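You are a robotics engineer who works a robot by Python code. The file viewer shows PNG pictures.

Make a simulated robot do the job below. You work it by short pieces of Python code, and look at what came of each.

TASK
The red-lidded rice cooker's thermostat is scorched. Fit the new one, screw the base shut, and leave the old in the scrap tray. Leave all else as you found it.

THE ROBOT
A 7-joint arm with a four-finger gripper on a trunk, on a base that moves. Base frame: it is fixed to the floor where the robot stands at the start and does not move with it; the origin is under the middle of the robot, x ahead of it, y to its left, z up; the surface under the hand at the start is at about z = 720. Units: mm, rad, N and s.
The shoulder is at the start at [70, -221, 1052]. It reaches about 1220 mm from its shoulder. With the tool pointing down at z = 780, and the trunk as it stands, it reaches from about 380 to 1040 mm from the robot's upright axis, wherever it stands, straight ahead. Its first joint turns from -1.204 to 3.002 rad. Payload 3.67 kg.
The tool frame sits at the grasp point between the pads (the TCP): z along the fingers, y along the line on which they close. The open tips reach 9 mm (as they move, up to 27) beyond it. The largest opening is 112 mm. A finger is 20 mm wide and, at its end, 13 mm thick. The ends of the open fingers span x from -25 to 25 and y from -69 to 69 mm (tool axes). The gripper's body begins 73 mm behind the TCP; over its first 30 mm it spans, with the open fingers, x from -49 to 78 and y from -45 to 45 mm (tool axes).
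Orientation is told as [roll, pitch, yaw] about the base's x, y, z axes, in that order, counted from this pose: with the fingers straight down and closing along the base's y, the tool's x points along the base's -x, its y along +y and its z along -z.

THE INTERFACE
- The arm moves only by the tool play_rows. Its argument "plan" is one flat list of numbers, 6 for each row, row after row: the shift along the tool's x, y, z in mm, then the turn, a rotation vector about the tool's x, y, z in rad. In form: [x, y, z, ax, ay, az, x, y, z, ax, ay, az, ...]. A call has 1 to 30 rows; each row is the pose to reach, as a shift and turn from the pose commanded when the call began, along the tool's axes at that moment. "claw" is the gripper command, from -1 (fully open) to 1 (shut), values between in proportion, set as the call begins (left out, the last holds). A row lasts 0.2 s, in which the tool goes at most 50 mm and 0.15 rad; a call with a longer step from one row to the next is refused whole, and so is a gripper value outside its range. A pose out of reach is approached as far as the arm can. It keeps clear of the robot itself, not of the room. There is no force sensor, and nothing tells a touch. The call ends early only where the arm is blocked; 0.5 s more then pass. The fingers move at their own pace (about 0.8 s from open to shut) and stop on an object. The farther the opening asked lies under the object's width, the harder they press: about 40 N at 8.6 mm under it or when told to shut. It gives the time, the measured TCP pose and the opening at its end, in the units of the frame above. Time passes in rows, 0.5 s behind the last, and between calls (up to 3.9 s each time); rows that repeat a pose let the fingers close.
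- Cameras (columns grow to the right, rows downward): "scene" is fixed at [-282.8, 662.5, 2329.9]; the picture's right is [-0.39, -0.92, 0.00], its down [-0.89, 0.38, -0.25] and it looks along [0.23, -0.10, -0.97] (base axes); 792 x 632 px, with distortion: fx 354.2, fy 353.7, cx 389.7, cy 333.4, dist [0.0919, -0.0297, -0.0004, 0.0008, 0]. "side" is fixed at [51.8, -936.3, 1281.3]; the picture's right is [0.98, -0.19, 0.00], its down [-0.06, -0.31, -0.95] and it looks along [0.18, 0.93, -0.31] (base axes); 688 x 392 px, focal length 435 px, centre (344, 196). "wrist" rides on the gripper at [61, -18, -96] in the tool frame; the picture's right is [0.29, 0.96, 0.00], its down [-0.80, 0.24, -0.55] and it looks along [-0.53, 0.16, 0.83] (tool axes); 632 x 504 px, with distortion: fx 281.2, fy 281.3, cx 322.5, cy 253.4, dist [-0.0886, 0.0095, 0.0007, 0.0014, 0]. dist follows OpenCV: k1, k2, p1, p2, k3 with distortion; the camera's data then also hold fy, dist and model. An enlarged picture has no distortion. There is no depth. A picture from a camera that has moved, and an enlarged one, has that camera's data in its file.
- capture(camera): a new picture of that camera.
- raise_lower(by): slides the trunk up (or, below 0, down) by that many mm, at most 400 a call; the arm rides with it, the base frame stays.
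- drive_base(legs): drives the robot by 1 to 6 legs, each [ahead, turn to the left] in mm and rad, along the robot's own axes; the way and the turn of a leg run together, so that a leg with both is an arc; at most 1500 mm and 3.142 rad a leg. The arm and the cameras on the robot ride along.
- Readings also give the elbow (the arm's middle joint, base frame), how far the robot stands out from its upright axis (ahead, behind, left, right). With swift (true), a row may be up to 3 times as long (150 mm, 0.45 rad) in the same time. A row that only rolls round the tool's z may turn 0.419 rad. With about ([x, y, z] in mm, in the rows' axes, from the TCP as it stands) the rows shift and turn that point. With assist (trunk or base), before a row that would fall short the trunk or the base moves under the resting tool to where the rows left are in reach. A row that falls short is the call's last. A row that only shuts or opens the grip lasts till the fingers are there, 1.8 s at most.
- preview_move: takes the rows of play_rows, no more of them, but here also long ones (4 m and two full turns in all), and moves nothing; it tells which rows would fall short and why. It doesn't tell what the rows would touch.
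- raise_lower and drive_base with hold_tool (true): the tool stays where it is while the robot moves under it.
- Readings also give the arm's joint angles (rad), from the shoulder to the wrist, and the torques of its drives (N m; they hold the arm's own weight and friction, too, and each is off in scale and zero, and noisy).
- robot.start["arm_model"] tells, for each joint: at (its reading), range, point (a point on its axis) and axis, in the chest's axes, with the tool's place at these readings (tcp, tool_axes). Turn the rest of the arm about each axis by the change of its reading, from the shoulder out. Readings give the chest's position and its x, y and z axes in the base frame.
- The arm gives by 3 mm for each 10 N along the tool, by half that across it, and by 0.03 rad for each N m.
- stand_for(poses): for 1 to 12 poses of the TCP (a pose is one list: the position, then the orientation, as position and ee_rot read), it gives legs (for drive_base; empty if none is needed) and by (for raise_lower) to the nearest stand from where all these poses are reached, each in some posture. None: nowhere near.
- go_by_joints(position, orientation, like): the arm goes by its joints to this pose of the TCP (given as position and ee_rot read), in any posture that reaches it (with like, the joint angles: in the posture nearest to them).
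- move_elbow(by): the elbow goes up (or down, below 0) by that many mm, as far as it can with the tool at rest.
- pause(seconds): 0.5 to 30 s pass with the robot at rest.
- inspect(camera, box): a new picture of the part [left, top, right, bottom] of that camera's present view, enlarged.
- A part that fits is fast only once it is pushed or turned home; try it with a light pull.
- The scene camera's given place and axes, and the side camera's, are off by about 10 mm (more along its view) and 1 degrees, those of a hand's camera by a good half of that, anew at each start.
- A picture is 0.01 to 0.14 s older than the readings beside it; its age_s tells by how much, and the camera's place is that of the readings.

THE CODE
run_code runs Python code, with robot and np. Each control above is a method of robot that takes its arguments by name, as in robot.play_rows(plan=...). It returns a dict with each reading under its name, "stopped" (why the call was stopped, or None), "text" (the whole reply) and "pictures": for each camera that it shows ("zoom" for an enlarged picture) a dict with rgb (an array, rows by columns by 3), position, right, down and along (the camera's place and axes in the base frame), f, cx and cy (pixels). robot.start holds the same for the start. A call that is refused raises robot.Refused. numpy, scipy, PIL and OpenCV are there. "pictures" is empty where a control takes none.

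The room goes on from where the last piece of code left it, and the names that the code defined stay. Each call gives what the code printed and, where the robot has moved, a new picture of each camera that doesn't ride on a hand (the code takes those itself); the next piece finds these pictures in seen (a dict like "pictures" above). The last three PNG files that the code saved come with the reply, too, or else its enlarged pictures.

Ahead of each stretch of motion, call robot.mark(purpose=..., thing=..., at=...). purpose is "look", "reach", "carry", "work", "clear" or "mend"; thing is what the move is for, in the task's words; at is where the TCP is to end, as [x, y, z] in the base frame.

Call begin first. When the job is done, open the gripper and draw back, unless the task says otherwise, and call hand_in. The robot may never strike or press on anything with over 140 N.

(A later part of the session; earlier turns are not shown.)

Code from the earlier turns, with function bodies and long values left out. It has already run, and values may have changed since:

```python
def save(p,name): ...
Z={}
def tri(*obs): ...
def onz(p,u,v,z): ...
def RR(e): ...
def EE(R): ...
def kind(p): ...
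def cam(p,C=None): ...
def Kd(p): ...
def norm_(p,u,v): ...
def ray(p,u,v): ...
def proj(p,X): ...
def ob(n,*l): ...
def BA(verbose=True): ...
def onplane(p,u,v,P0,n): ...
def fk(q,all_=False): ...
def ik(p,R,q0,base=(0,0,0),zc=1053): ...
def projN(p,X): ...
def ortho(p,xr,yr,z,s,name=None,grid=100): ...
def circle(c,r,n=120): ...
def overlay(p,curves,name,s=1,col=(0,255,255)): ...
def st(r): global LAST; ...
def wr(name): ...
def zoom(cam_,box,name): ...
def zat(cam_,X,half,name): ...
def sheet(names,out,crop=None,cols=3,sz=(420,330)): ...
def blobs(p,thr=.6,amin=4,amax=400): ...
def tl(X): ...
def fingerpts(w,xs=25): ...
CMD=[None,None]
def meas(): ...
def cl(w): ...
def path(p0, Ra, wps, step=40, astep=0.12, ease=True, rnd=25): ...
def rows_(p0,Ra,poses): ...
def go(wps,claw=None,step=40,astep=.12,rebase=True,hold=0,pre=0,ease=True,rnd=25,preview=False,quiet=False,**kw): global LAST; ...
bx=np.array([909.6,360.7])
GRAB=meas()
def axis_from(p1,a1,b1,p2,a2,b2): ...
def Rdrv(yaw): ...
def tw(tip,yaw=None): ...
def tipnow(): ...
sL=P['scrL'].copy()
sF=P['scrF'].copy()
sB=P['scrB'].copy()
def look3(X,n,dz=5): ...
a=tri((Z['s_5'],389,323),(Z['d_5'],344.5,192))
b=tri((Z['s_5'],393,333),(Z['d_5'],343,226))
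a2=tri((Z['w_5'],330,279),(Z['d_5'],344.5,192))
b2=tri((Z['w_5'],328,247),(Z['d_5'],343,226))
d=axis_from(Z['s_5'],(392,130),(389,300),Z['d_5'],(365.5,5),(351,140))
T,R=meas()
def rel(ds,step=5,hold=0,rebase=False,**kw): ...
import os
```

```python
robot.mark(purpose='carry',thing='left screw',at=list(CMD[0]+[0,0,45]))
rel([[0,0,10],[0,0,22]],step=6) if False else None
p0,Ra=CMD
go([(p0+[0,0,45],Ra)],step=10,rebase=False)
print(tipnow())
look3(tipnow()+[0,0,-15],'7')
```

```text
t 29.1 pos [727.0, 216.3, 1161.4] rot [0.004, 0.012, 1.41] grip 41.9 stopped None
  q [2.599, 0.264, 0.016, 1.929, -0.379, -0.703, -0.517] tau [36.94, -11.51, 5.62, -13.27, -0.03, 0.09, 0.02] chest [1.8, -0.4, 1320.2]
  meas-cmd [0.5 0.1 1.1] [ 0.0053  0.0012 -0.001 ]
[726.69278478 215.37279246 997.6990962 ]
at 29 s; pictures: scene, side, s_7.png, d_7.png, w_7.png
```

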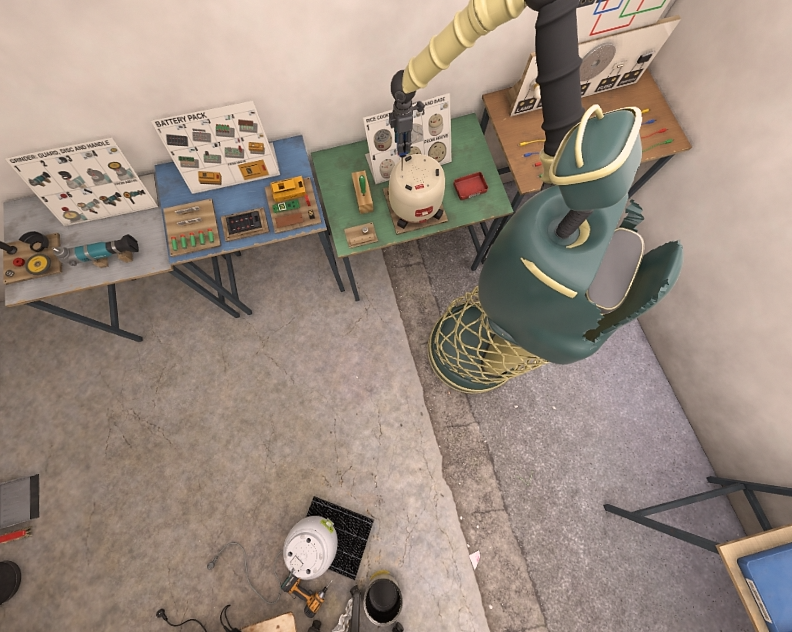

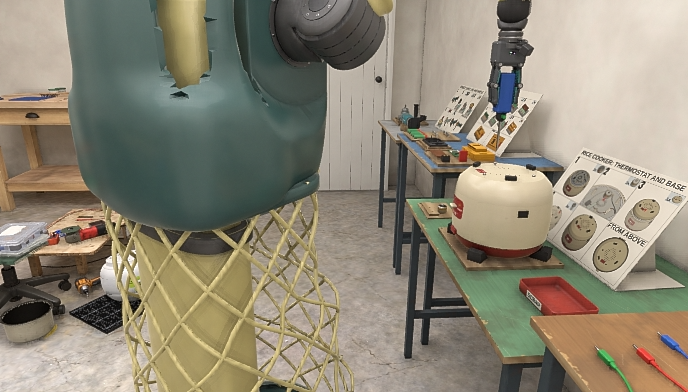

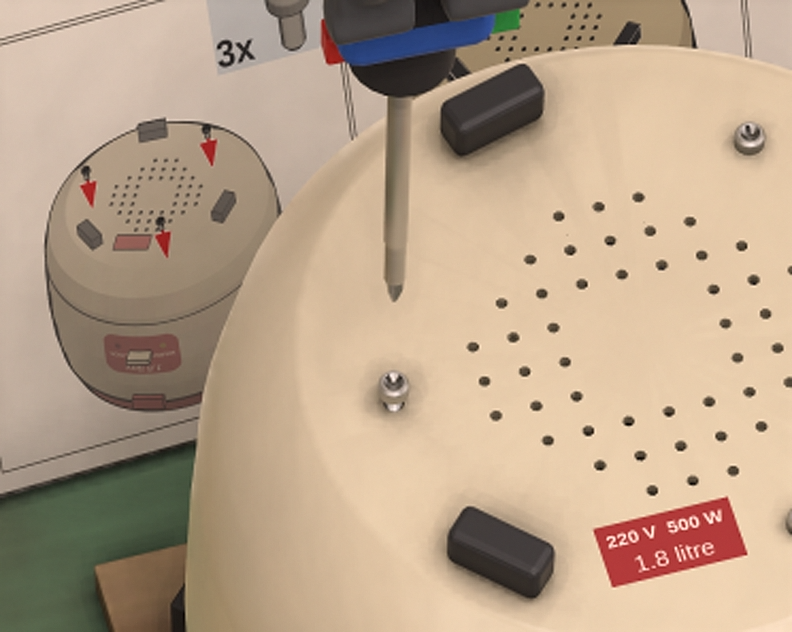

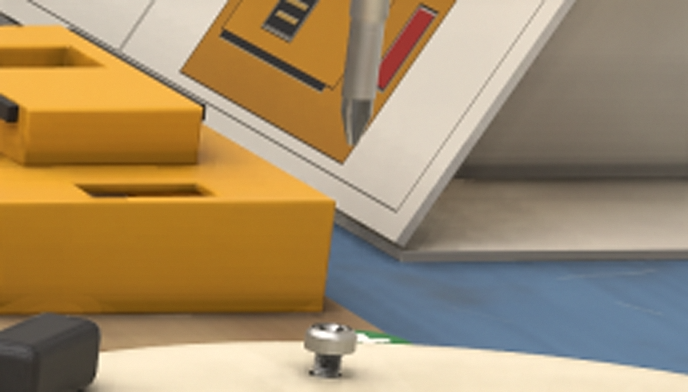

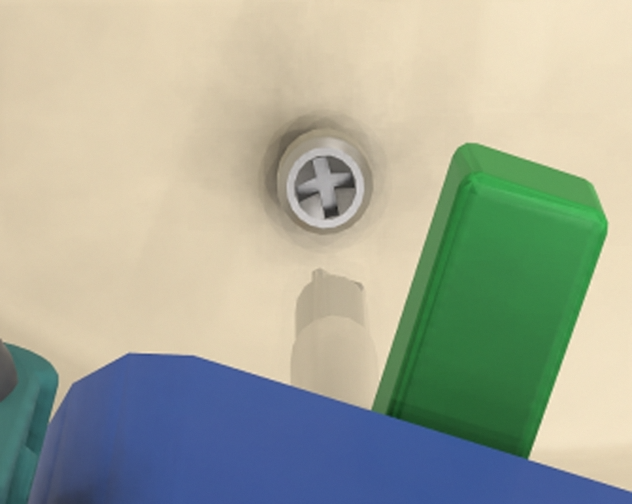

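```python
robot.mark(purpose='carry',thing='power screwdriver to the front screw',at=list(tw(sF+[0,0,6])[0]))
go([tw(sF+[6,6,28]),tw(sF+[0,0,6])],step=35)
print(tipnow(),sF)
look3(sF,'8')
for k in 'sdw': print(k,proj(Z[k+'_8'],tipnow()),proj(Z[k+'_8'],sF))
```

```text
t 30.8 pos [644.7, 124.6, 1126.2] rot [0.002, 0.022, 1.402] grip 41.9 stopped None
  q [2.698, 0.258, -0.096, 2.218, -0.433, -0.503, -0.494] tau [30.9, -13.05, 4.7, -10.48, 0.02, 0.05, -0.01] chest [1.9, -0.5, 1320.3]
  meas-cmd [-0.3 -0.2 -0.9] [-0.0048  0.0018 -0.003 ]
[644.4331273  122.00660917 962.51694314] [645.06189761 122.96617234 957.36435369]
s [398.6 320. ] [392.9 331.3]
d [337.2 191.1] [334.5 218.7]
w [321.4 244.3] [311.9 240.8]
at 31 s; pictures: scene, side, s_8.png, d_8.png, w_8.png
```

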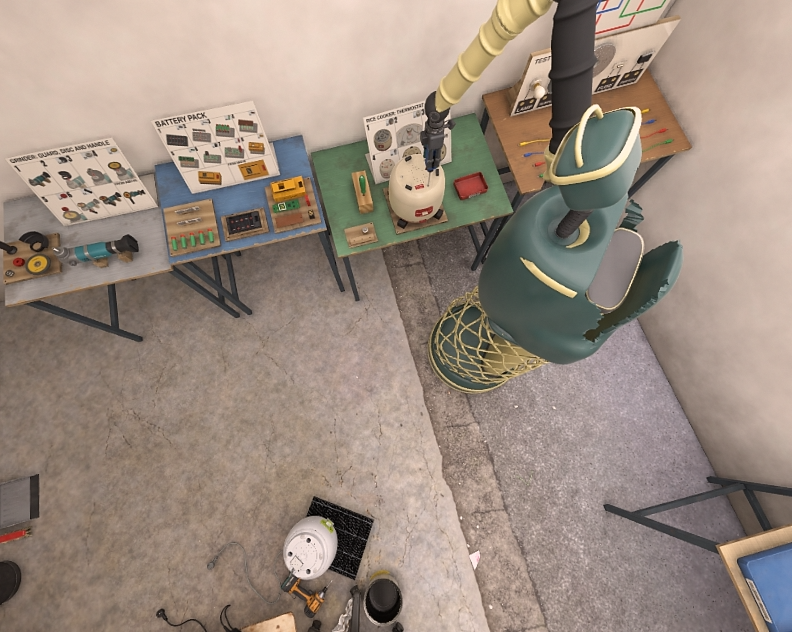

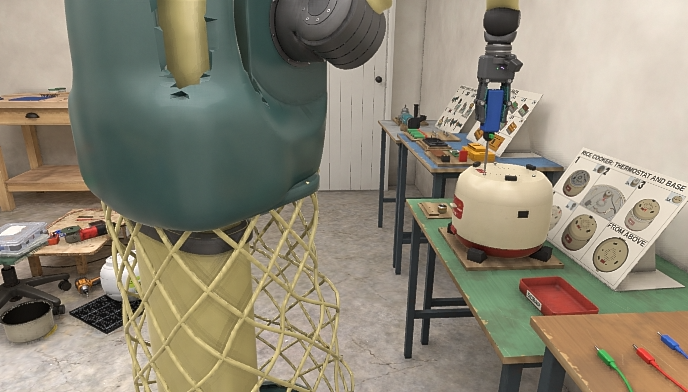

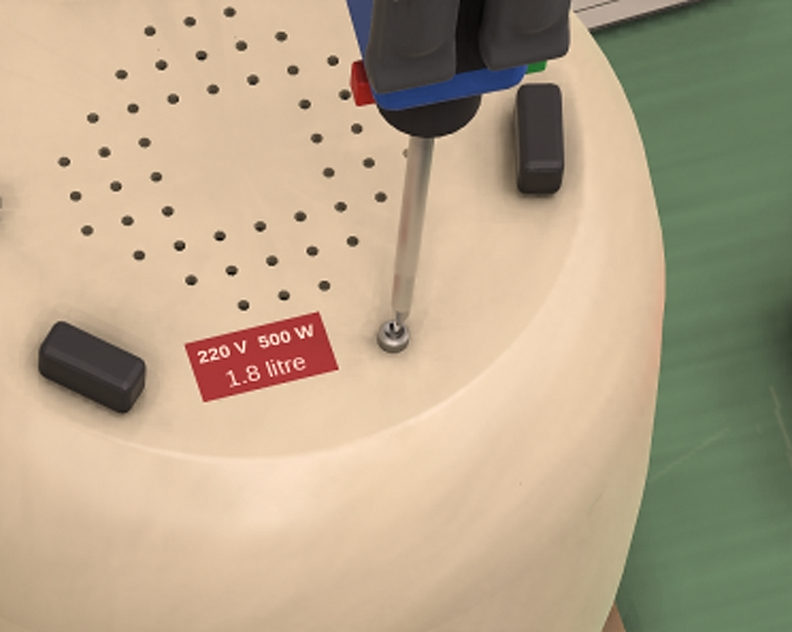

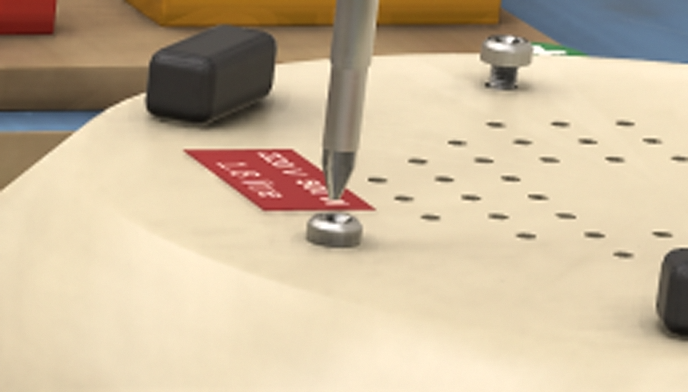

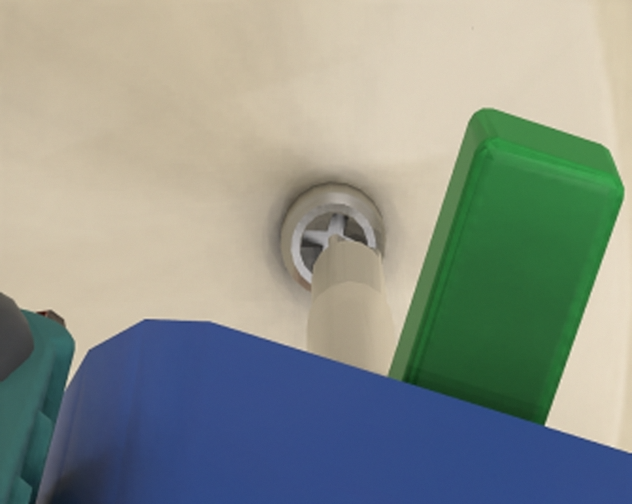

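```python
a=tri((Z['s_8'],399,324),(Z['d_8'],334,201));b=tri((Z['s_8'],393,331),(Z['d_8'],334.5,218.7));off=a[0]-b[0];print(a,b,off)
dx,dy=0.9,1.4
robot.mark(purpose='work',thing='front screw',at=list(meas()[0]+[dx,dy,-5]))
z0=meas()[0][2]
rel([[dx,dy,-1.5],[dx,dy,-10]],step=3,hold=8,rebase=True)
for i in range(3):
    dz=meas()[0][2]-CMD[0][2];print('preload',dz,'rise',meas()[0][2]-z0)
    up=max(0,dz-3.5)
    rel([[0,0,up]],step=2,hold=5)
look3(sF,'9')
```

```text
(array([644.1, 121.9, 960.9]), [0.1, 0.1]) (array([645.1, 122.9, 957.4]), [0.0, 0.0]) [-1.  -1.   3.5]
t 33.3 pos [644.6, 127.3, 1119.3] rot [-0.003, 0.027, 1.4] grip 41.9 stopped None
  q [2.679, 0.246, -0.094, 2.215, -0.433, -0.487, -0.485] tau [29.61, -11.48, 4.21, -9.59, -0.06, 0.69, -0.02] chest [1.3, -0.6, 1320.3]
  meas-cmd [-1.   1.3  3.1] [-0.0058 -0.0041 -0.0019]
preload 3.099999999999909 rise -6.900000000000091
t 34.6 pos [644.6, 127.3, 1119.3] rot [-0.003, 0.024, 1.401] grip 41.9 stopped None
  q [2.679, 0.246, -0.094, 2.215, -0.433, -0.487, -0.485] tau [28.64, -11.98, 4.24, -9.69, -0.02, 0.63, -0.03] chest [1.3, -0.5, 1320.3]
  meas-cmd [-1.   1.3  3.1] [-0.0028 -0.0046 -0.0009]
preload 3.099999999999909 rise -6.900000000000091
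t 35.9 pos [644.6, 127.3, 1119.3] rot [-0.003, 0.024, 1.401] grip 41.9 stopped None
  q [2.679, 0.246, -0.094, 2.215, -0.435, -0.487, -0.485] tau [29.11, -11.81, 4.54, -9.66, -0.01, 0.65, -0.02] chest [1.3, -0.5, 1320.3]
  meas-cmd [-1.   1.3  3.1] [-0.0028 -0.0046 -0.0009]
preload 3.099999999999909 rise -6.900000000000091
t 37.2 pos [644.6, 127.3, 1119.3] rot [-0.003, 0.024, 1.401] grip 41.9 stopped None
  q [2.679, 0.246, -0.094, 2.215, -0.435, -0.487, -0.485] tau [29.21, -12.04, 4.2, -9.51, -0.08, 0.61, -0.07] chest [1.3, -0.5, 1320.3]
  meas-cmd [-1.   1.3  3.1] [-0.0028 -0.0046 -0.0009]
at 37 s; pictures: scene, side, s_9.png, d_9.png, w_9.png
```

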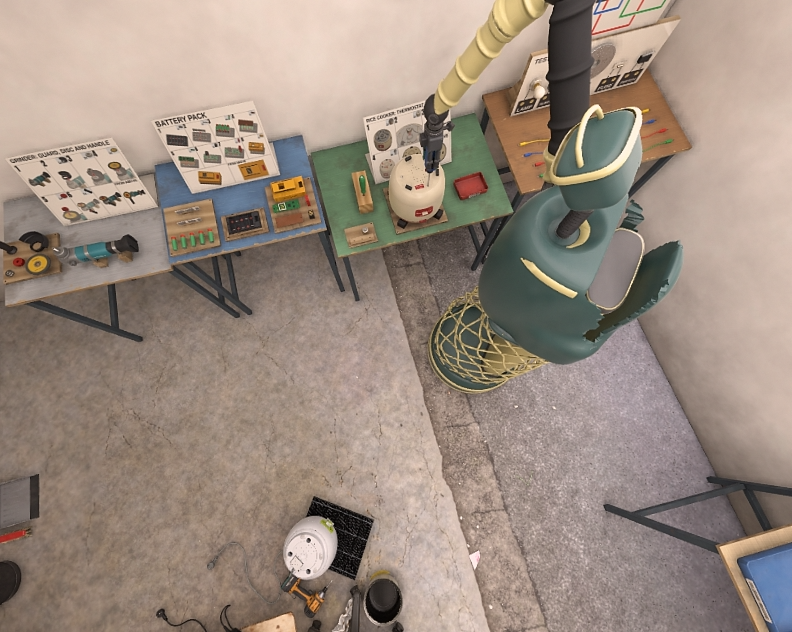

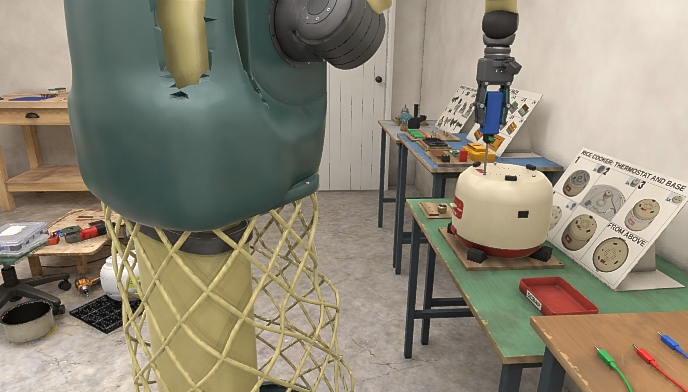

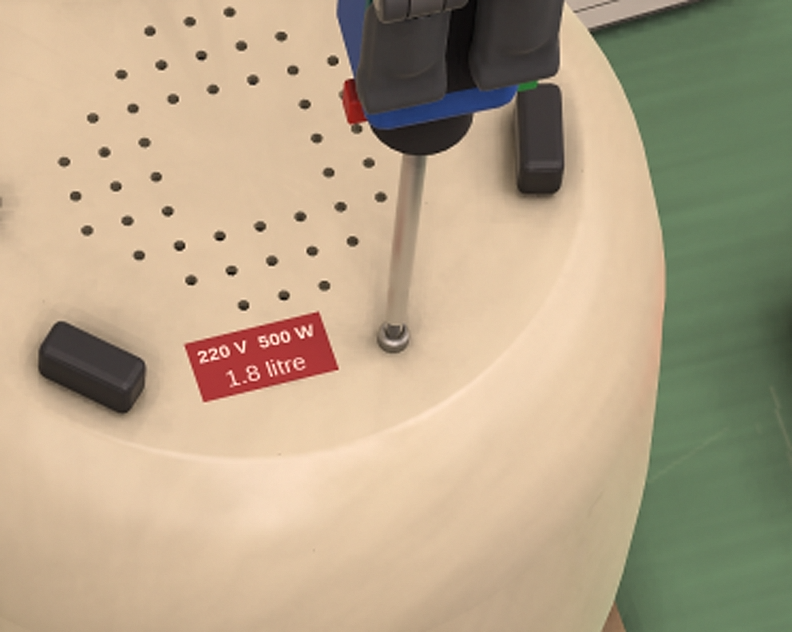

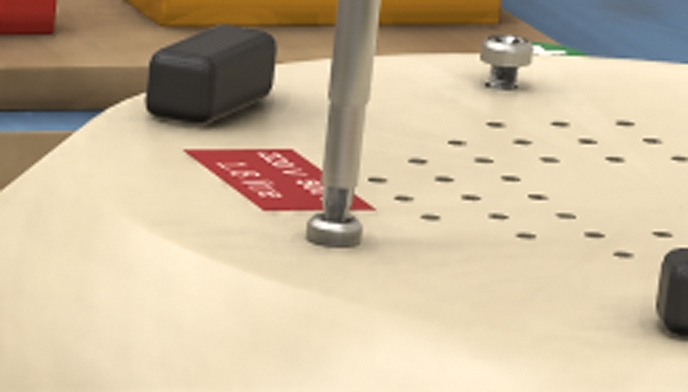

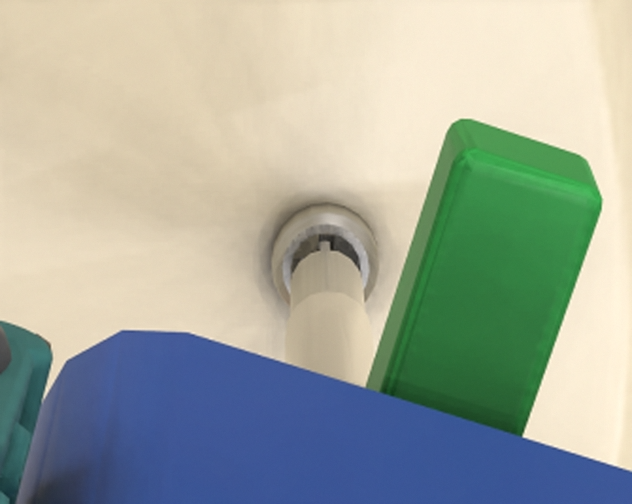

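```python
rel([[0,0,-2.5]],step=2.5,hold=6)
for i in range(3):
    dz=meas()[0][2]-CMD[0][2];rise=meas()[0][2]-1119.3;print('preload',dz,'rise',rise)
    if rise>5.2: break
    up=max(0,dz-5.5)
    rel([[0,0,up]],step=2,hold=5)
look3(sF,'9')
```

```text
t 38.7 pos [643.7, 126.5, 1120.4] rot [-0.003, 0.024, 1.401] grip 41.9 stopped None
  q [2.681, 0.248, -0.094, 2.215, -0.433, -0.489, -0.487] tau [25.02, -11.59, 3.2, -7.55, 0.04, 0.73, -0.03] chest [0.5, -0.8, 1318.9]
  meas-cmd [-1.9  0.5  6.7] [-0.0028 -0.0046 -0.0009]
preload 6.7000000000000455 rise 1.1000000000001364
t 40.1 pos [646.4, 127.2, 1124.0] rot [-0.003, 0.029, 1.4] grip 41.9 stopped None
  q [2.683, 0.244, -0.093, 2.211, -0.431, -0.499, -0.485] tau [22.74, -10.13, 3.19, -7.31, 0.07, 1.01, -0.05] chest [0.2, -0.9, 1318.9]
  meas-cmd [0.8 1.2 9.1] [-0.0077 -0.0037 -0.0019]
preload 9.099999999999909 rise 4.7000000000000455
t 41.7 pos [646.1, 126.8, 1123.3] rot [0.0, 0.025, 1.4] grip 41.9 stopped None
  q [2.686, 0.251, -0.093, 2.211, -0.431, -0.501, -0.49] tau [26.22, -11.56, 3.19, -8.72, -0.08, 0.62, -0.02] chest [0.7, -0.8, 1318.9]
  meas-cmd [0.5 0.8 4.8] [-0.0033 -0.0015 -0.002 ]
preload 4.7999999999999545 rise 4.0
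t 43.1 pos [646.1, 126.8, 1123.3] rot [0.0, 0.025, 1.4] grip 41.9 stopped None
  q [2.686, 0.251, -0.093, 2.211, -0.431, -0.501, -0.49] tau [26.19, -11.47, 3.51, -8.44, -0.25, 0.8, 0.02] chest [0.7, -0.8, 1318.9]
  meas-cmd [0.5 0.8 4.8] [-0.0033 -0.0015 -0.002 ]
at 45 s; pictures: scene, side, s_9.png, d_9.png, w_9.png
```

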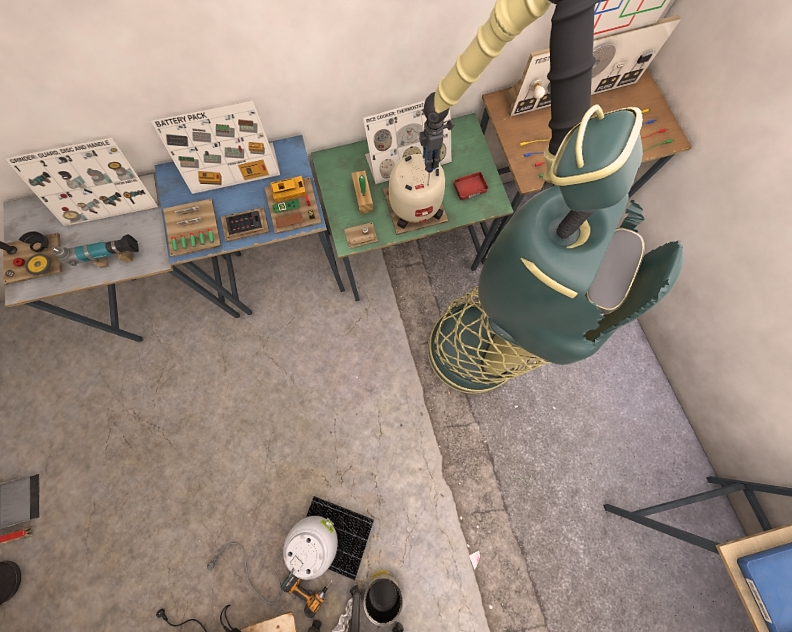

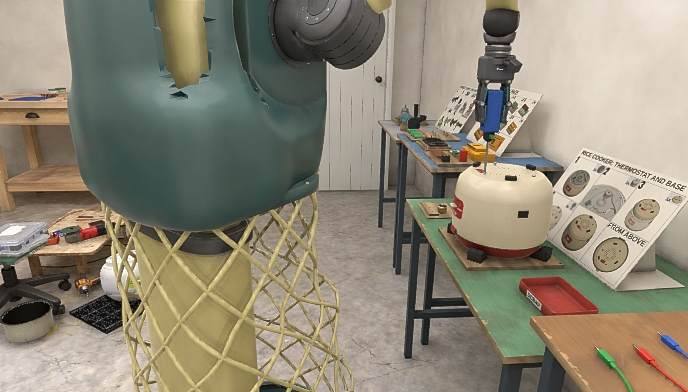

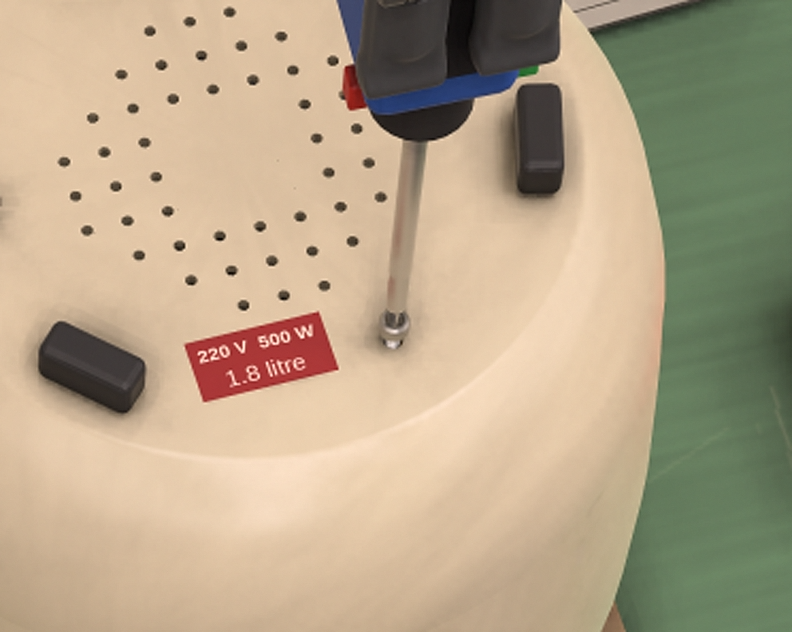

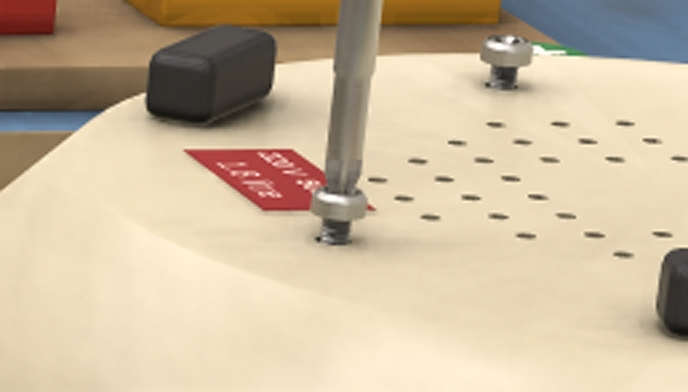

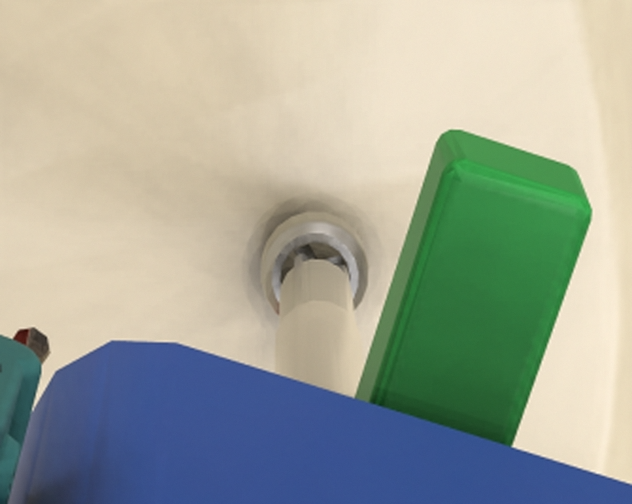

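```python
robot.mark(purpose='carry',thing='power screwdriver to the back screw',at=list(tw(sB+[0,0,6])[0]))
p0,Ra=CMD
e=np.array([0.3,0.8,1.2])   # usual shortfall of the commanded tip, seen at the front screw
go([(p0+[0,0,14],Ra),(p0+[0,0,30],Ra),tw(sB+[-8,3,24]),tw(sB+[0,0,6]+e)],step=25,rebase=False,rnd=8)
print(tipnow(),sB)
look3(sB,'10')
for k in 'sdw': print(k,proj(Z[k+'_10'],tipnow()),proj(Z[k+'_10'],sB))
```

```text
t 47.7 pos [770.2, 89.5, 1131.0] rot [-0.001, 0.012, 1.402] grip 41.9 stopped None
  q [2.642, 0.41, -0.164, 1.984, -0.487, -0.637, -0.628] tau [33.92, -20.92, 5.97, -12.06, -0.17, 0.24, -0.03] chest [0.7, -0.2, 1323.2]
  meas-cmd [0.6 1.6 3.2] [ 0.0046 -0.0028 -0.003 ]
[770.69224877  88.4377899  967.30036835] [769.30750845  85.33385769 956.92277503]
s [381.4 302.5] [390.3 328.8]
d [347.1 152.4] [341.5 217.2]
w [296.9 301.8] [316.9 237.7]
at 48 s; pictures: scene, side, s_10.png, d_10.png, w_10.png
```

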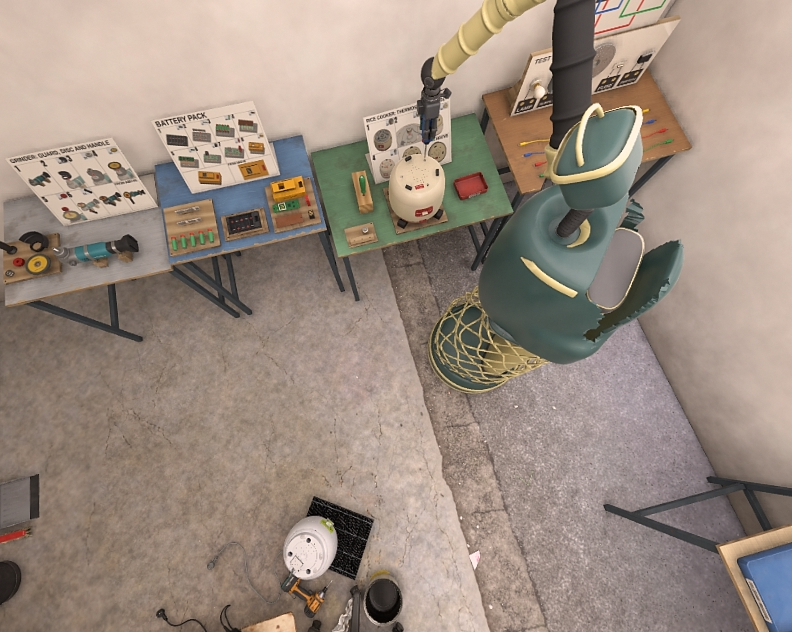

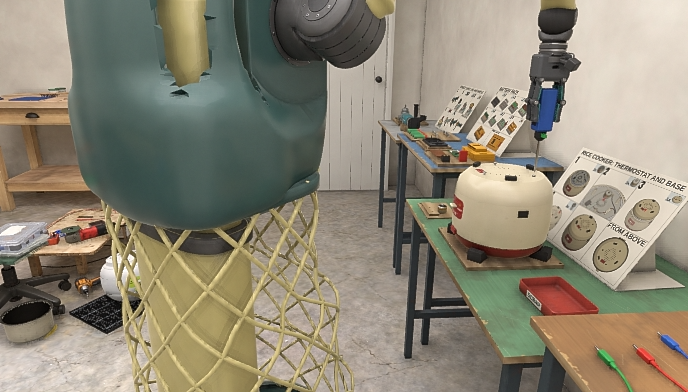

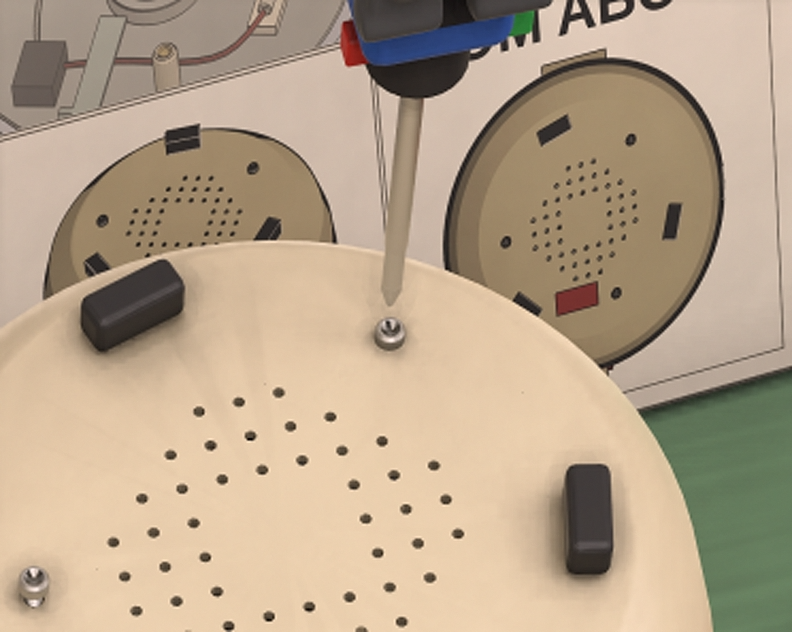

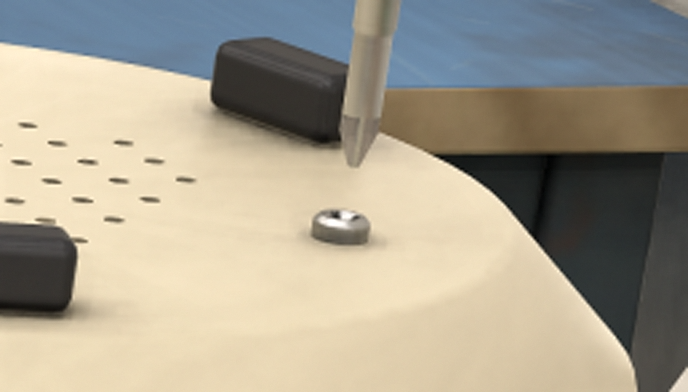

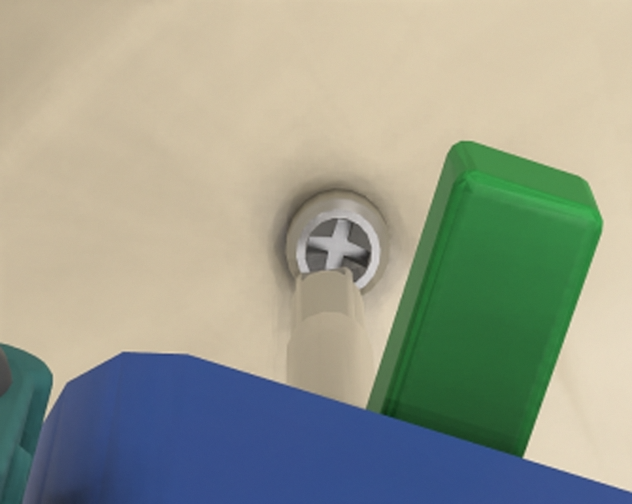

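```python
a=tri((Z['s_10'],389,307),(Z['d_10'],354,167));b=tri((Z['s_10'],390,328),(Z['d_10'],341,216));off=a[0]-b[0];print(a,b,off)
dx,dy=-off[0],-off[1];zc=-off[2]-3.0
robot.mark(purpose='work',thing='back screw',at=list(meas()[0]+[dx,dy,zc+5]))
p0,Ra=meas()
zs=[-3,zc+4,zc,zc-3,zc-5.5]+[zc-5.5]*4+list(np.linspace(zc-5.2,zc-1.5,10))+[zc-1.5]*3
ps=[(p0+[dx,dy,z],Ra) for z in zs]
def play(p0,Ra,ps,**kw):
    r=robot.play_rows(plan=rows_(p0,Ra,ps),**kw);CMD[:]=ps[-1];st(r);print('  meas-cmd',np.round(meas()[0]-CMD[0],1));return r
play(p0,Ra,ps);print('rise',meas()[0][2]-p0[2]-zc)
look3(sB,'11')
```

```text
(array([770.4,  86. , 965.3]), [0.3, 0.3]) (array([769.3,  85.4, 957.1]), [0.1, 0.1]) [1.1 0.6 8.2]
t 52.3 pos [768.9, 89.0, 1123.3] rot [-0.006, 0.014, 1.402] grip 41.9 stopped None
  q [2.627, 0.405, -0.164, 1.986, -0.489, -0.62, -0.625] tau [24.73, -16.16, 4.04, -6.69, -0.05, 0.41, -0.01] chest [-0.8, -0.9, 1322.0]
  meas-cmd [-0.2  0.1  5. ]
rise 3.4999999999998863
at 54 s; pictures: scene, side, s_11.png, d_11.png, w_11.png
```

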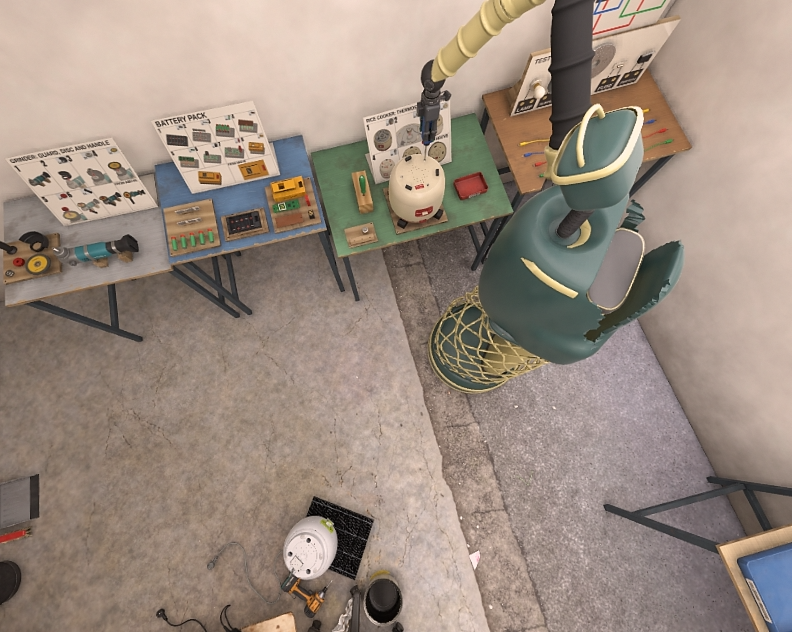

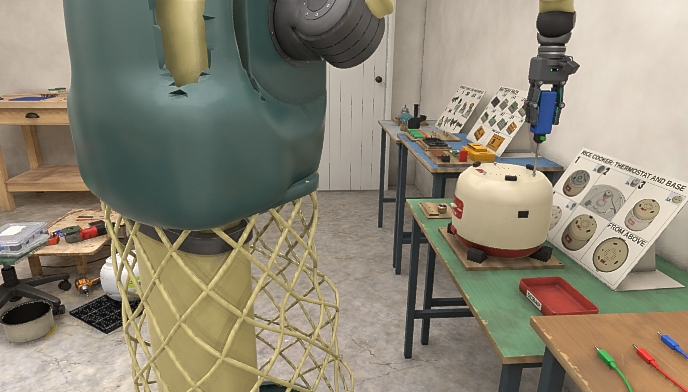

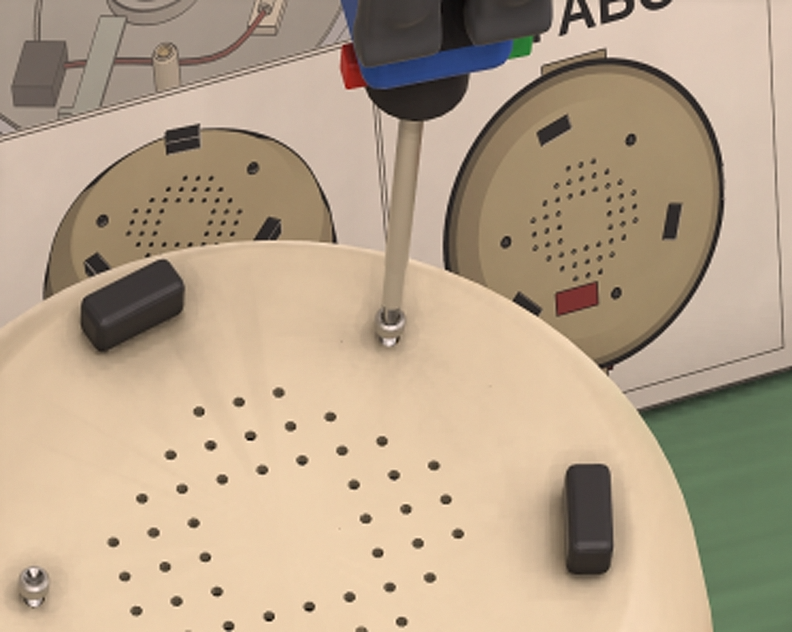

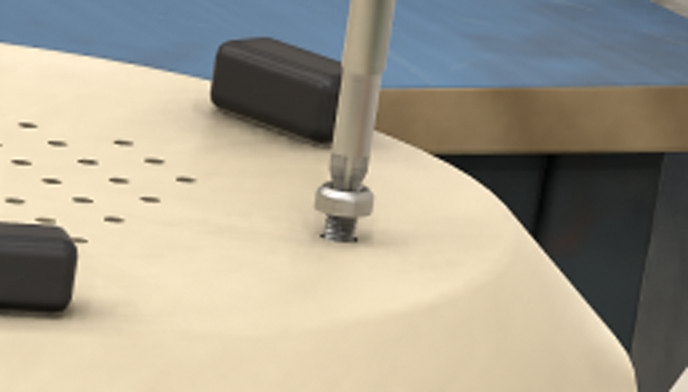

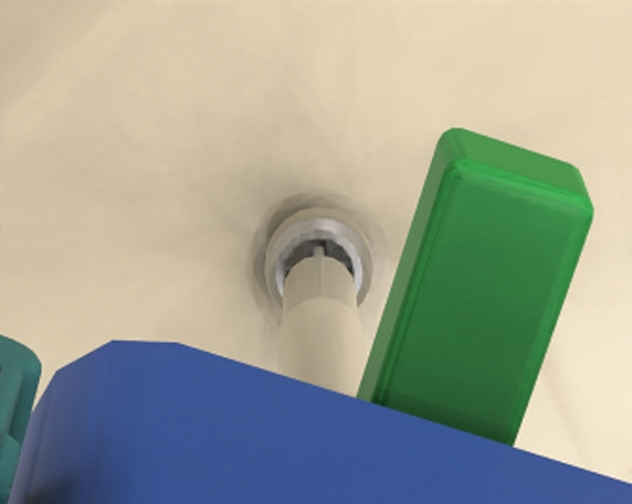

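```python
hB=np.array([909.9,362.0,789.6])
robot.mark(purpose='carry',thing='power screwdriver back to its block',at=list(GRAB[0]))
p0,Ra=CMD
go([(p0+[0,0,34],Ra),tw([850,245,985]),tw([905,352,930]),tw([*hB[:2],860]),tw(hB+[0,0,10])],step=40,rebase=False,rnd=12)
print(tipnow(),hB)
zat('scene',hB+[0,0,5],8,'s_12');zat('wrist',hB,22,'w_12')
for k in 'sw': print(k,proj(Z[k+'_12'],tipnow()),proj(Z[k+'_12'],hB))
```

```text
t 58.6 pos [909.6, 364.0, 961.0] rot [-0.001, 0.016, 1.408] grip 41.9 stopped None
  q [1.97, 0.232, 0.152, 1.18, -0.335, -0.829, -0.611] tau [54.91, -6.16, 4.91, -15.22, -0.09, 0.05, -0.02] chest [0.4, 0.6, 1322.7]
  meas-cmd [-0.3  0.2 -2.3] [ 0.0007 -0.0021  0.003 ]
[909.9924861  362.2946311  797.30553561] [909.9 362.  789.6]
s [395.5 309.2] [398.7 325.2]
w [310.4 280.3] [311.1 255.7]
at 59 s; pictures: scene, side, s_12.png, w_12.png
```

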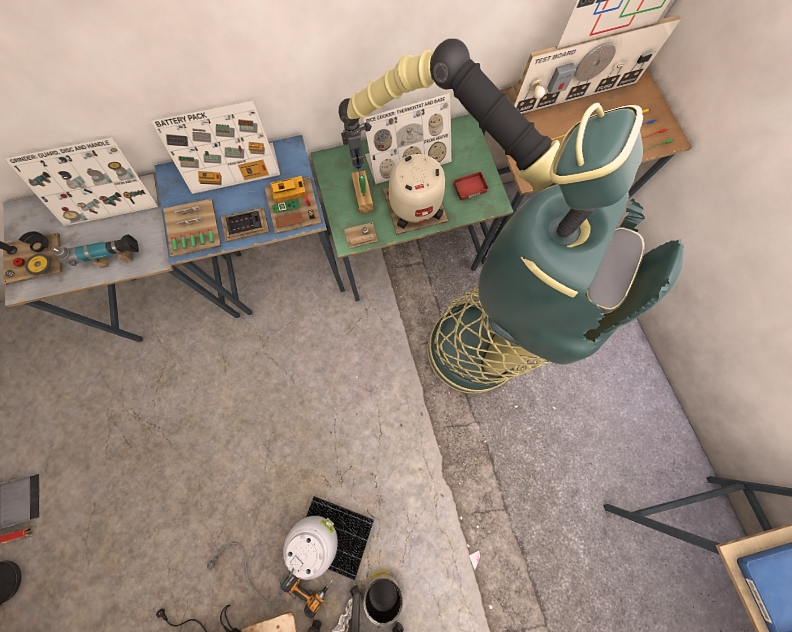

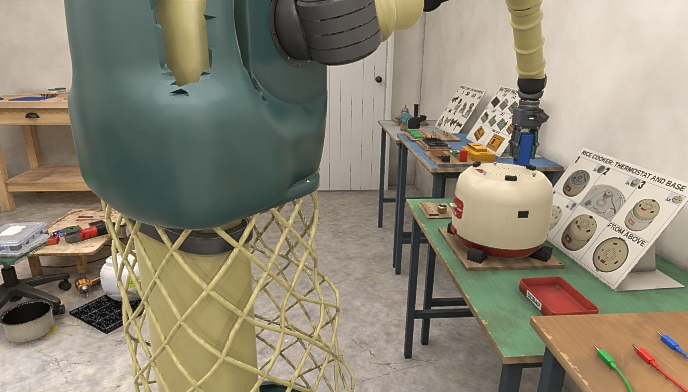

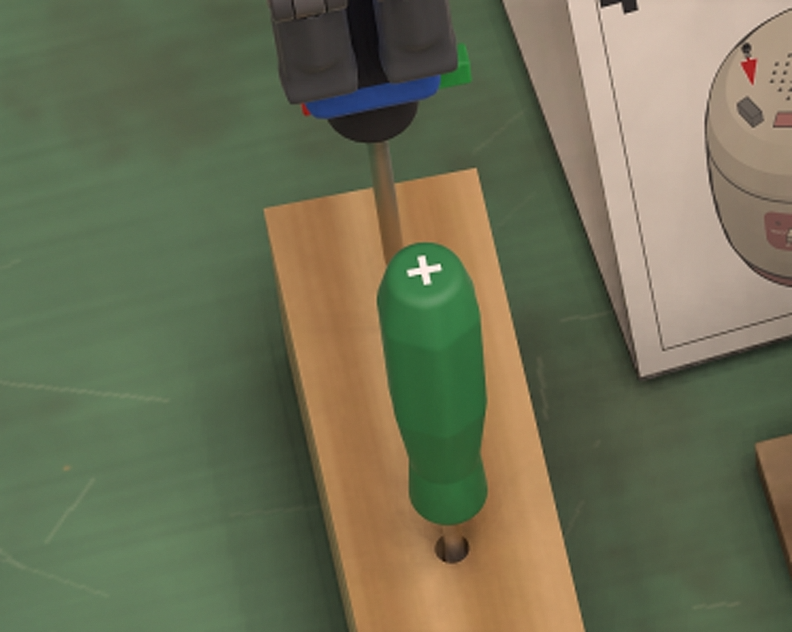

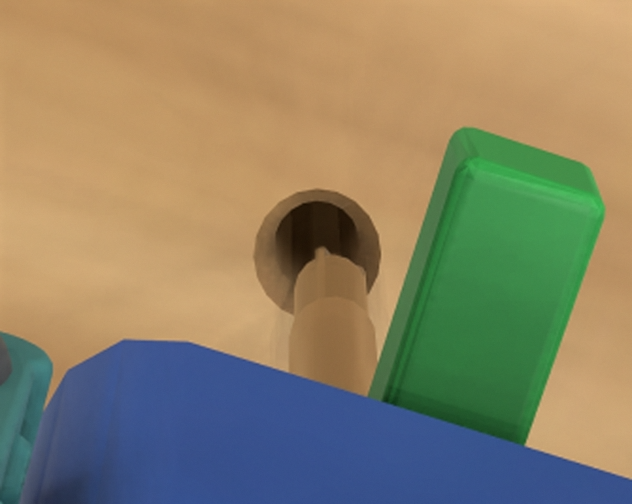

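```python
p0,Ra=meas()
go([(p0+[.9,1.1,-4],Ra),(p0+[.9,1.1,-70],Ra)],step=14,rnd=0)
zat('scene',[*bx,870],28,'s_13');zat('wrist',[*bx,830],60,'w_13')
```

```text
t 60.4 pos [908.7, 363.9, 890.2] rot [-0.003, 0.02, 1.41] grip 41.9 stopped None
  q [1.862, 0.223, 0.157, 1.117, -0.332, -0.782, -0.616] tau [55.07, -5.81, 5.14, -14.24, 0.03, 0.02, -0.01] chest [0.6, 0.7, 1322.8]
  meas-cmd [-1.8 -1.2 -0.8] [-0.0043 -0.0013  0.002 ]
at 60 s; pictures: scene, side, s_13.png, w_13.png
```

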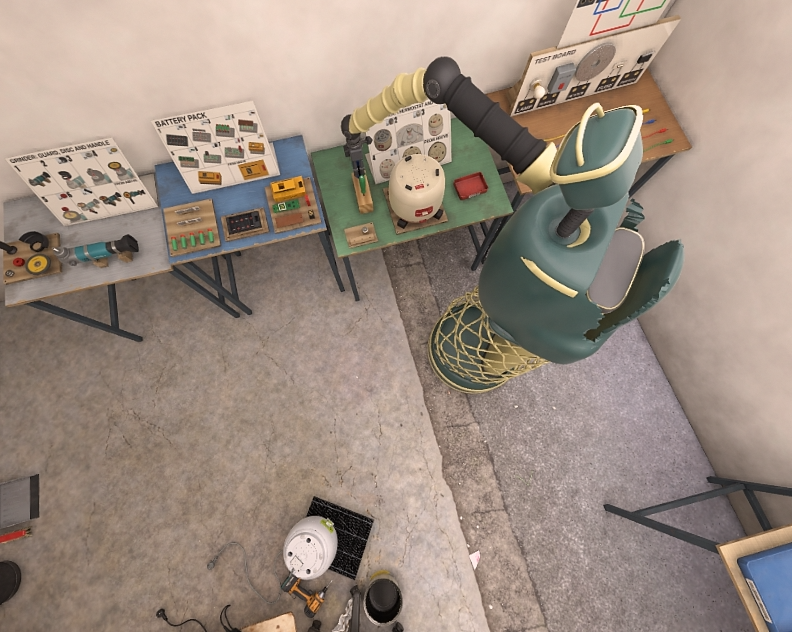

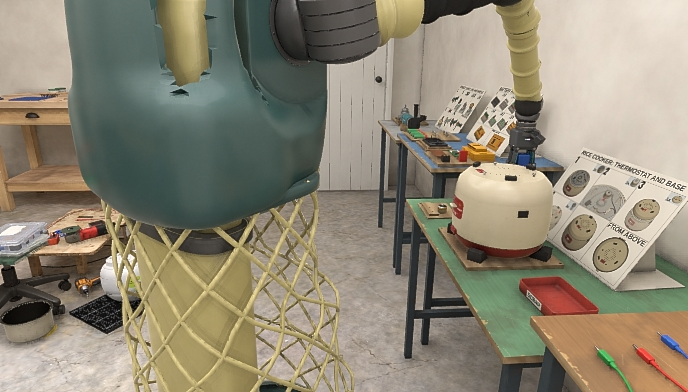

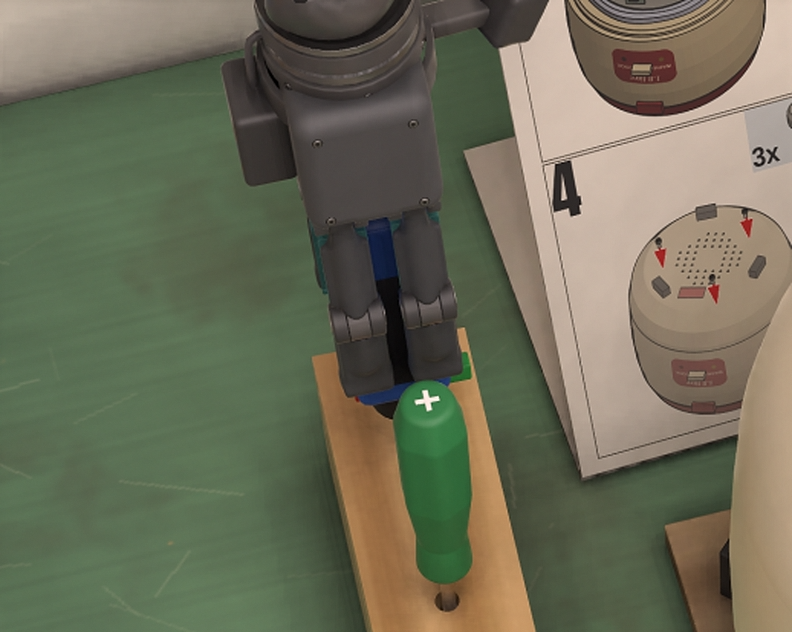

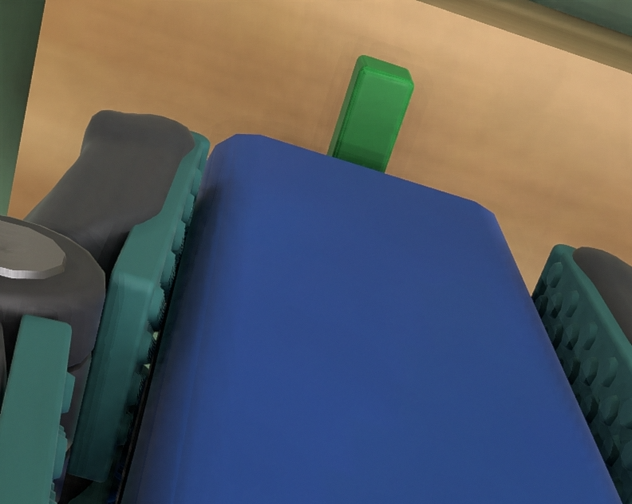

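```python
robot.mark(purpose='clear',thing='power screwdriver',at=[905,358,990])
p0,Ra=meas()
go([(p0+[0,0,70],Ra),(p0+[-12,-10,105],Ra)],claw=cl(62),pre=2,step=40)
YS=1.456
gL=np.array([15.,0,0])
def tipz(w): return -76+np.sqrt(54**2-(w/2-16)**2)+48.8
def gp(xy,ztip,yaw,w=10):
    R=RR([0,0,yaw]);return (np.array([xy[0],xy[1],ztip])-R@np.array([15.,0,tipz(w)]),R)
robot.mark(purpose='reach',thing='left screw',at=list(gp(sL,956.5,YS)[0]))
go([gp(sL+[25,20,0],985,YS),gp(sL,972,YS)],claw=cl(24))
look3(sL+[0,0,5],'14');zat('wrist',sL+[0,0,10],50,'w_14')
```

```text
t 62.3 pos [898.0, 355.3, 996.6] rot [-0.002, 0.017, 1.407] grip 61.6 stopped None
  q [2.044, 0.234, 0.134, 1.251, -0.332, -0.829, -0.606] tau [50.8, -6.58, 4.98, -14.07, 0.05, 0.15, -0.04] chest [0.1, 0.6, 1322.7]
  meas-cmd [1.3 1.4 1.4] [ 0.0031  0.0005 -0.003 ]
t 64.2 pos [728.5, 226.0, 999.2] rot [0.003, 0.003, 1.453] grip 23.7 stopped None
  q [2.321, 0.236, 0.009, 1.901, -0.398, -0.443, -0.536] tau [41.21, -9.93, 4.44, -9.03, 0.03, 0.11, -0.03] chest [-0.1, 0.4, 1322.7]
  meas-cmd [ 0.1 -3.3  1.5] [-0.0026  0.0033 -0.003 ]
at 64 s; pictures: scene, side, s_14.png, d_14.png, w_14.png
```

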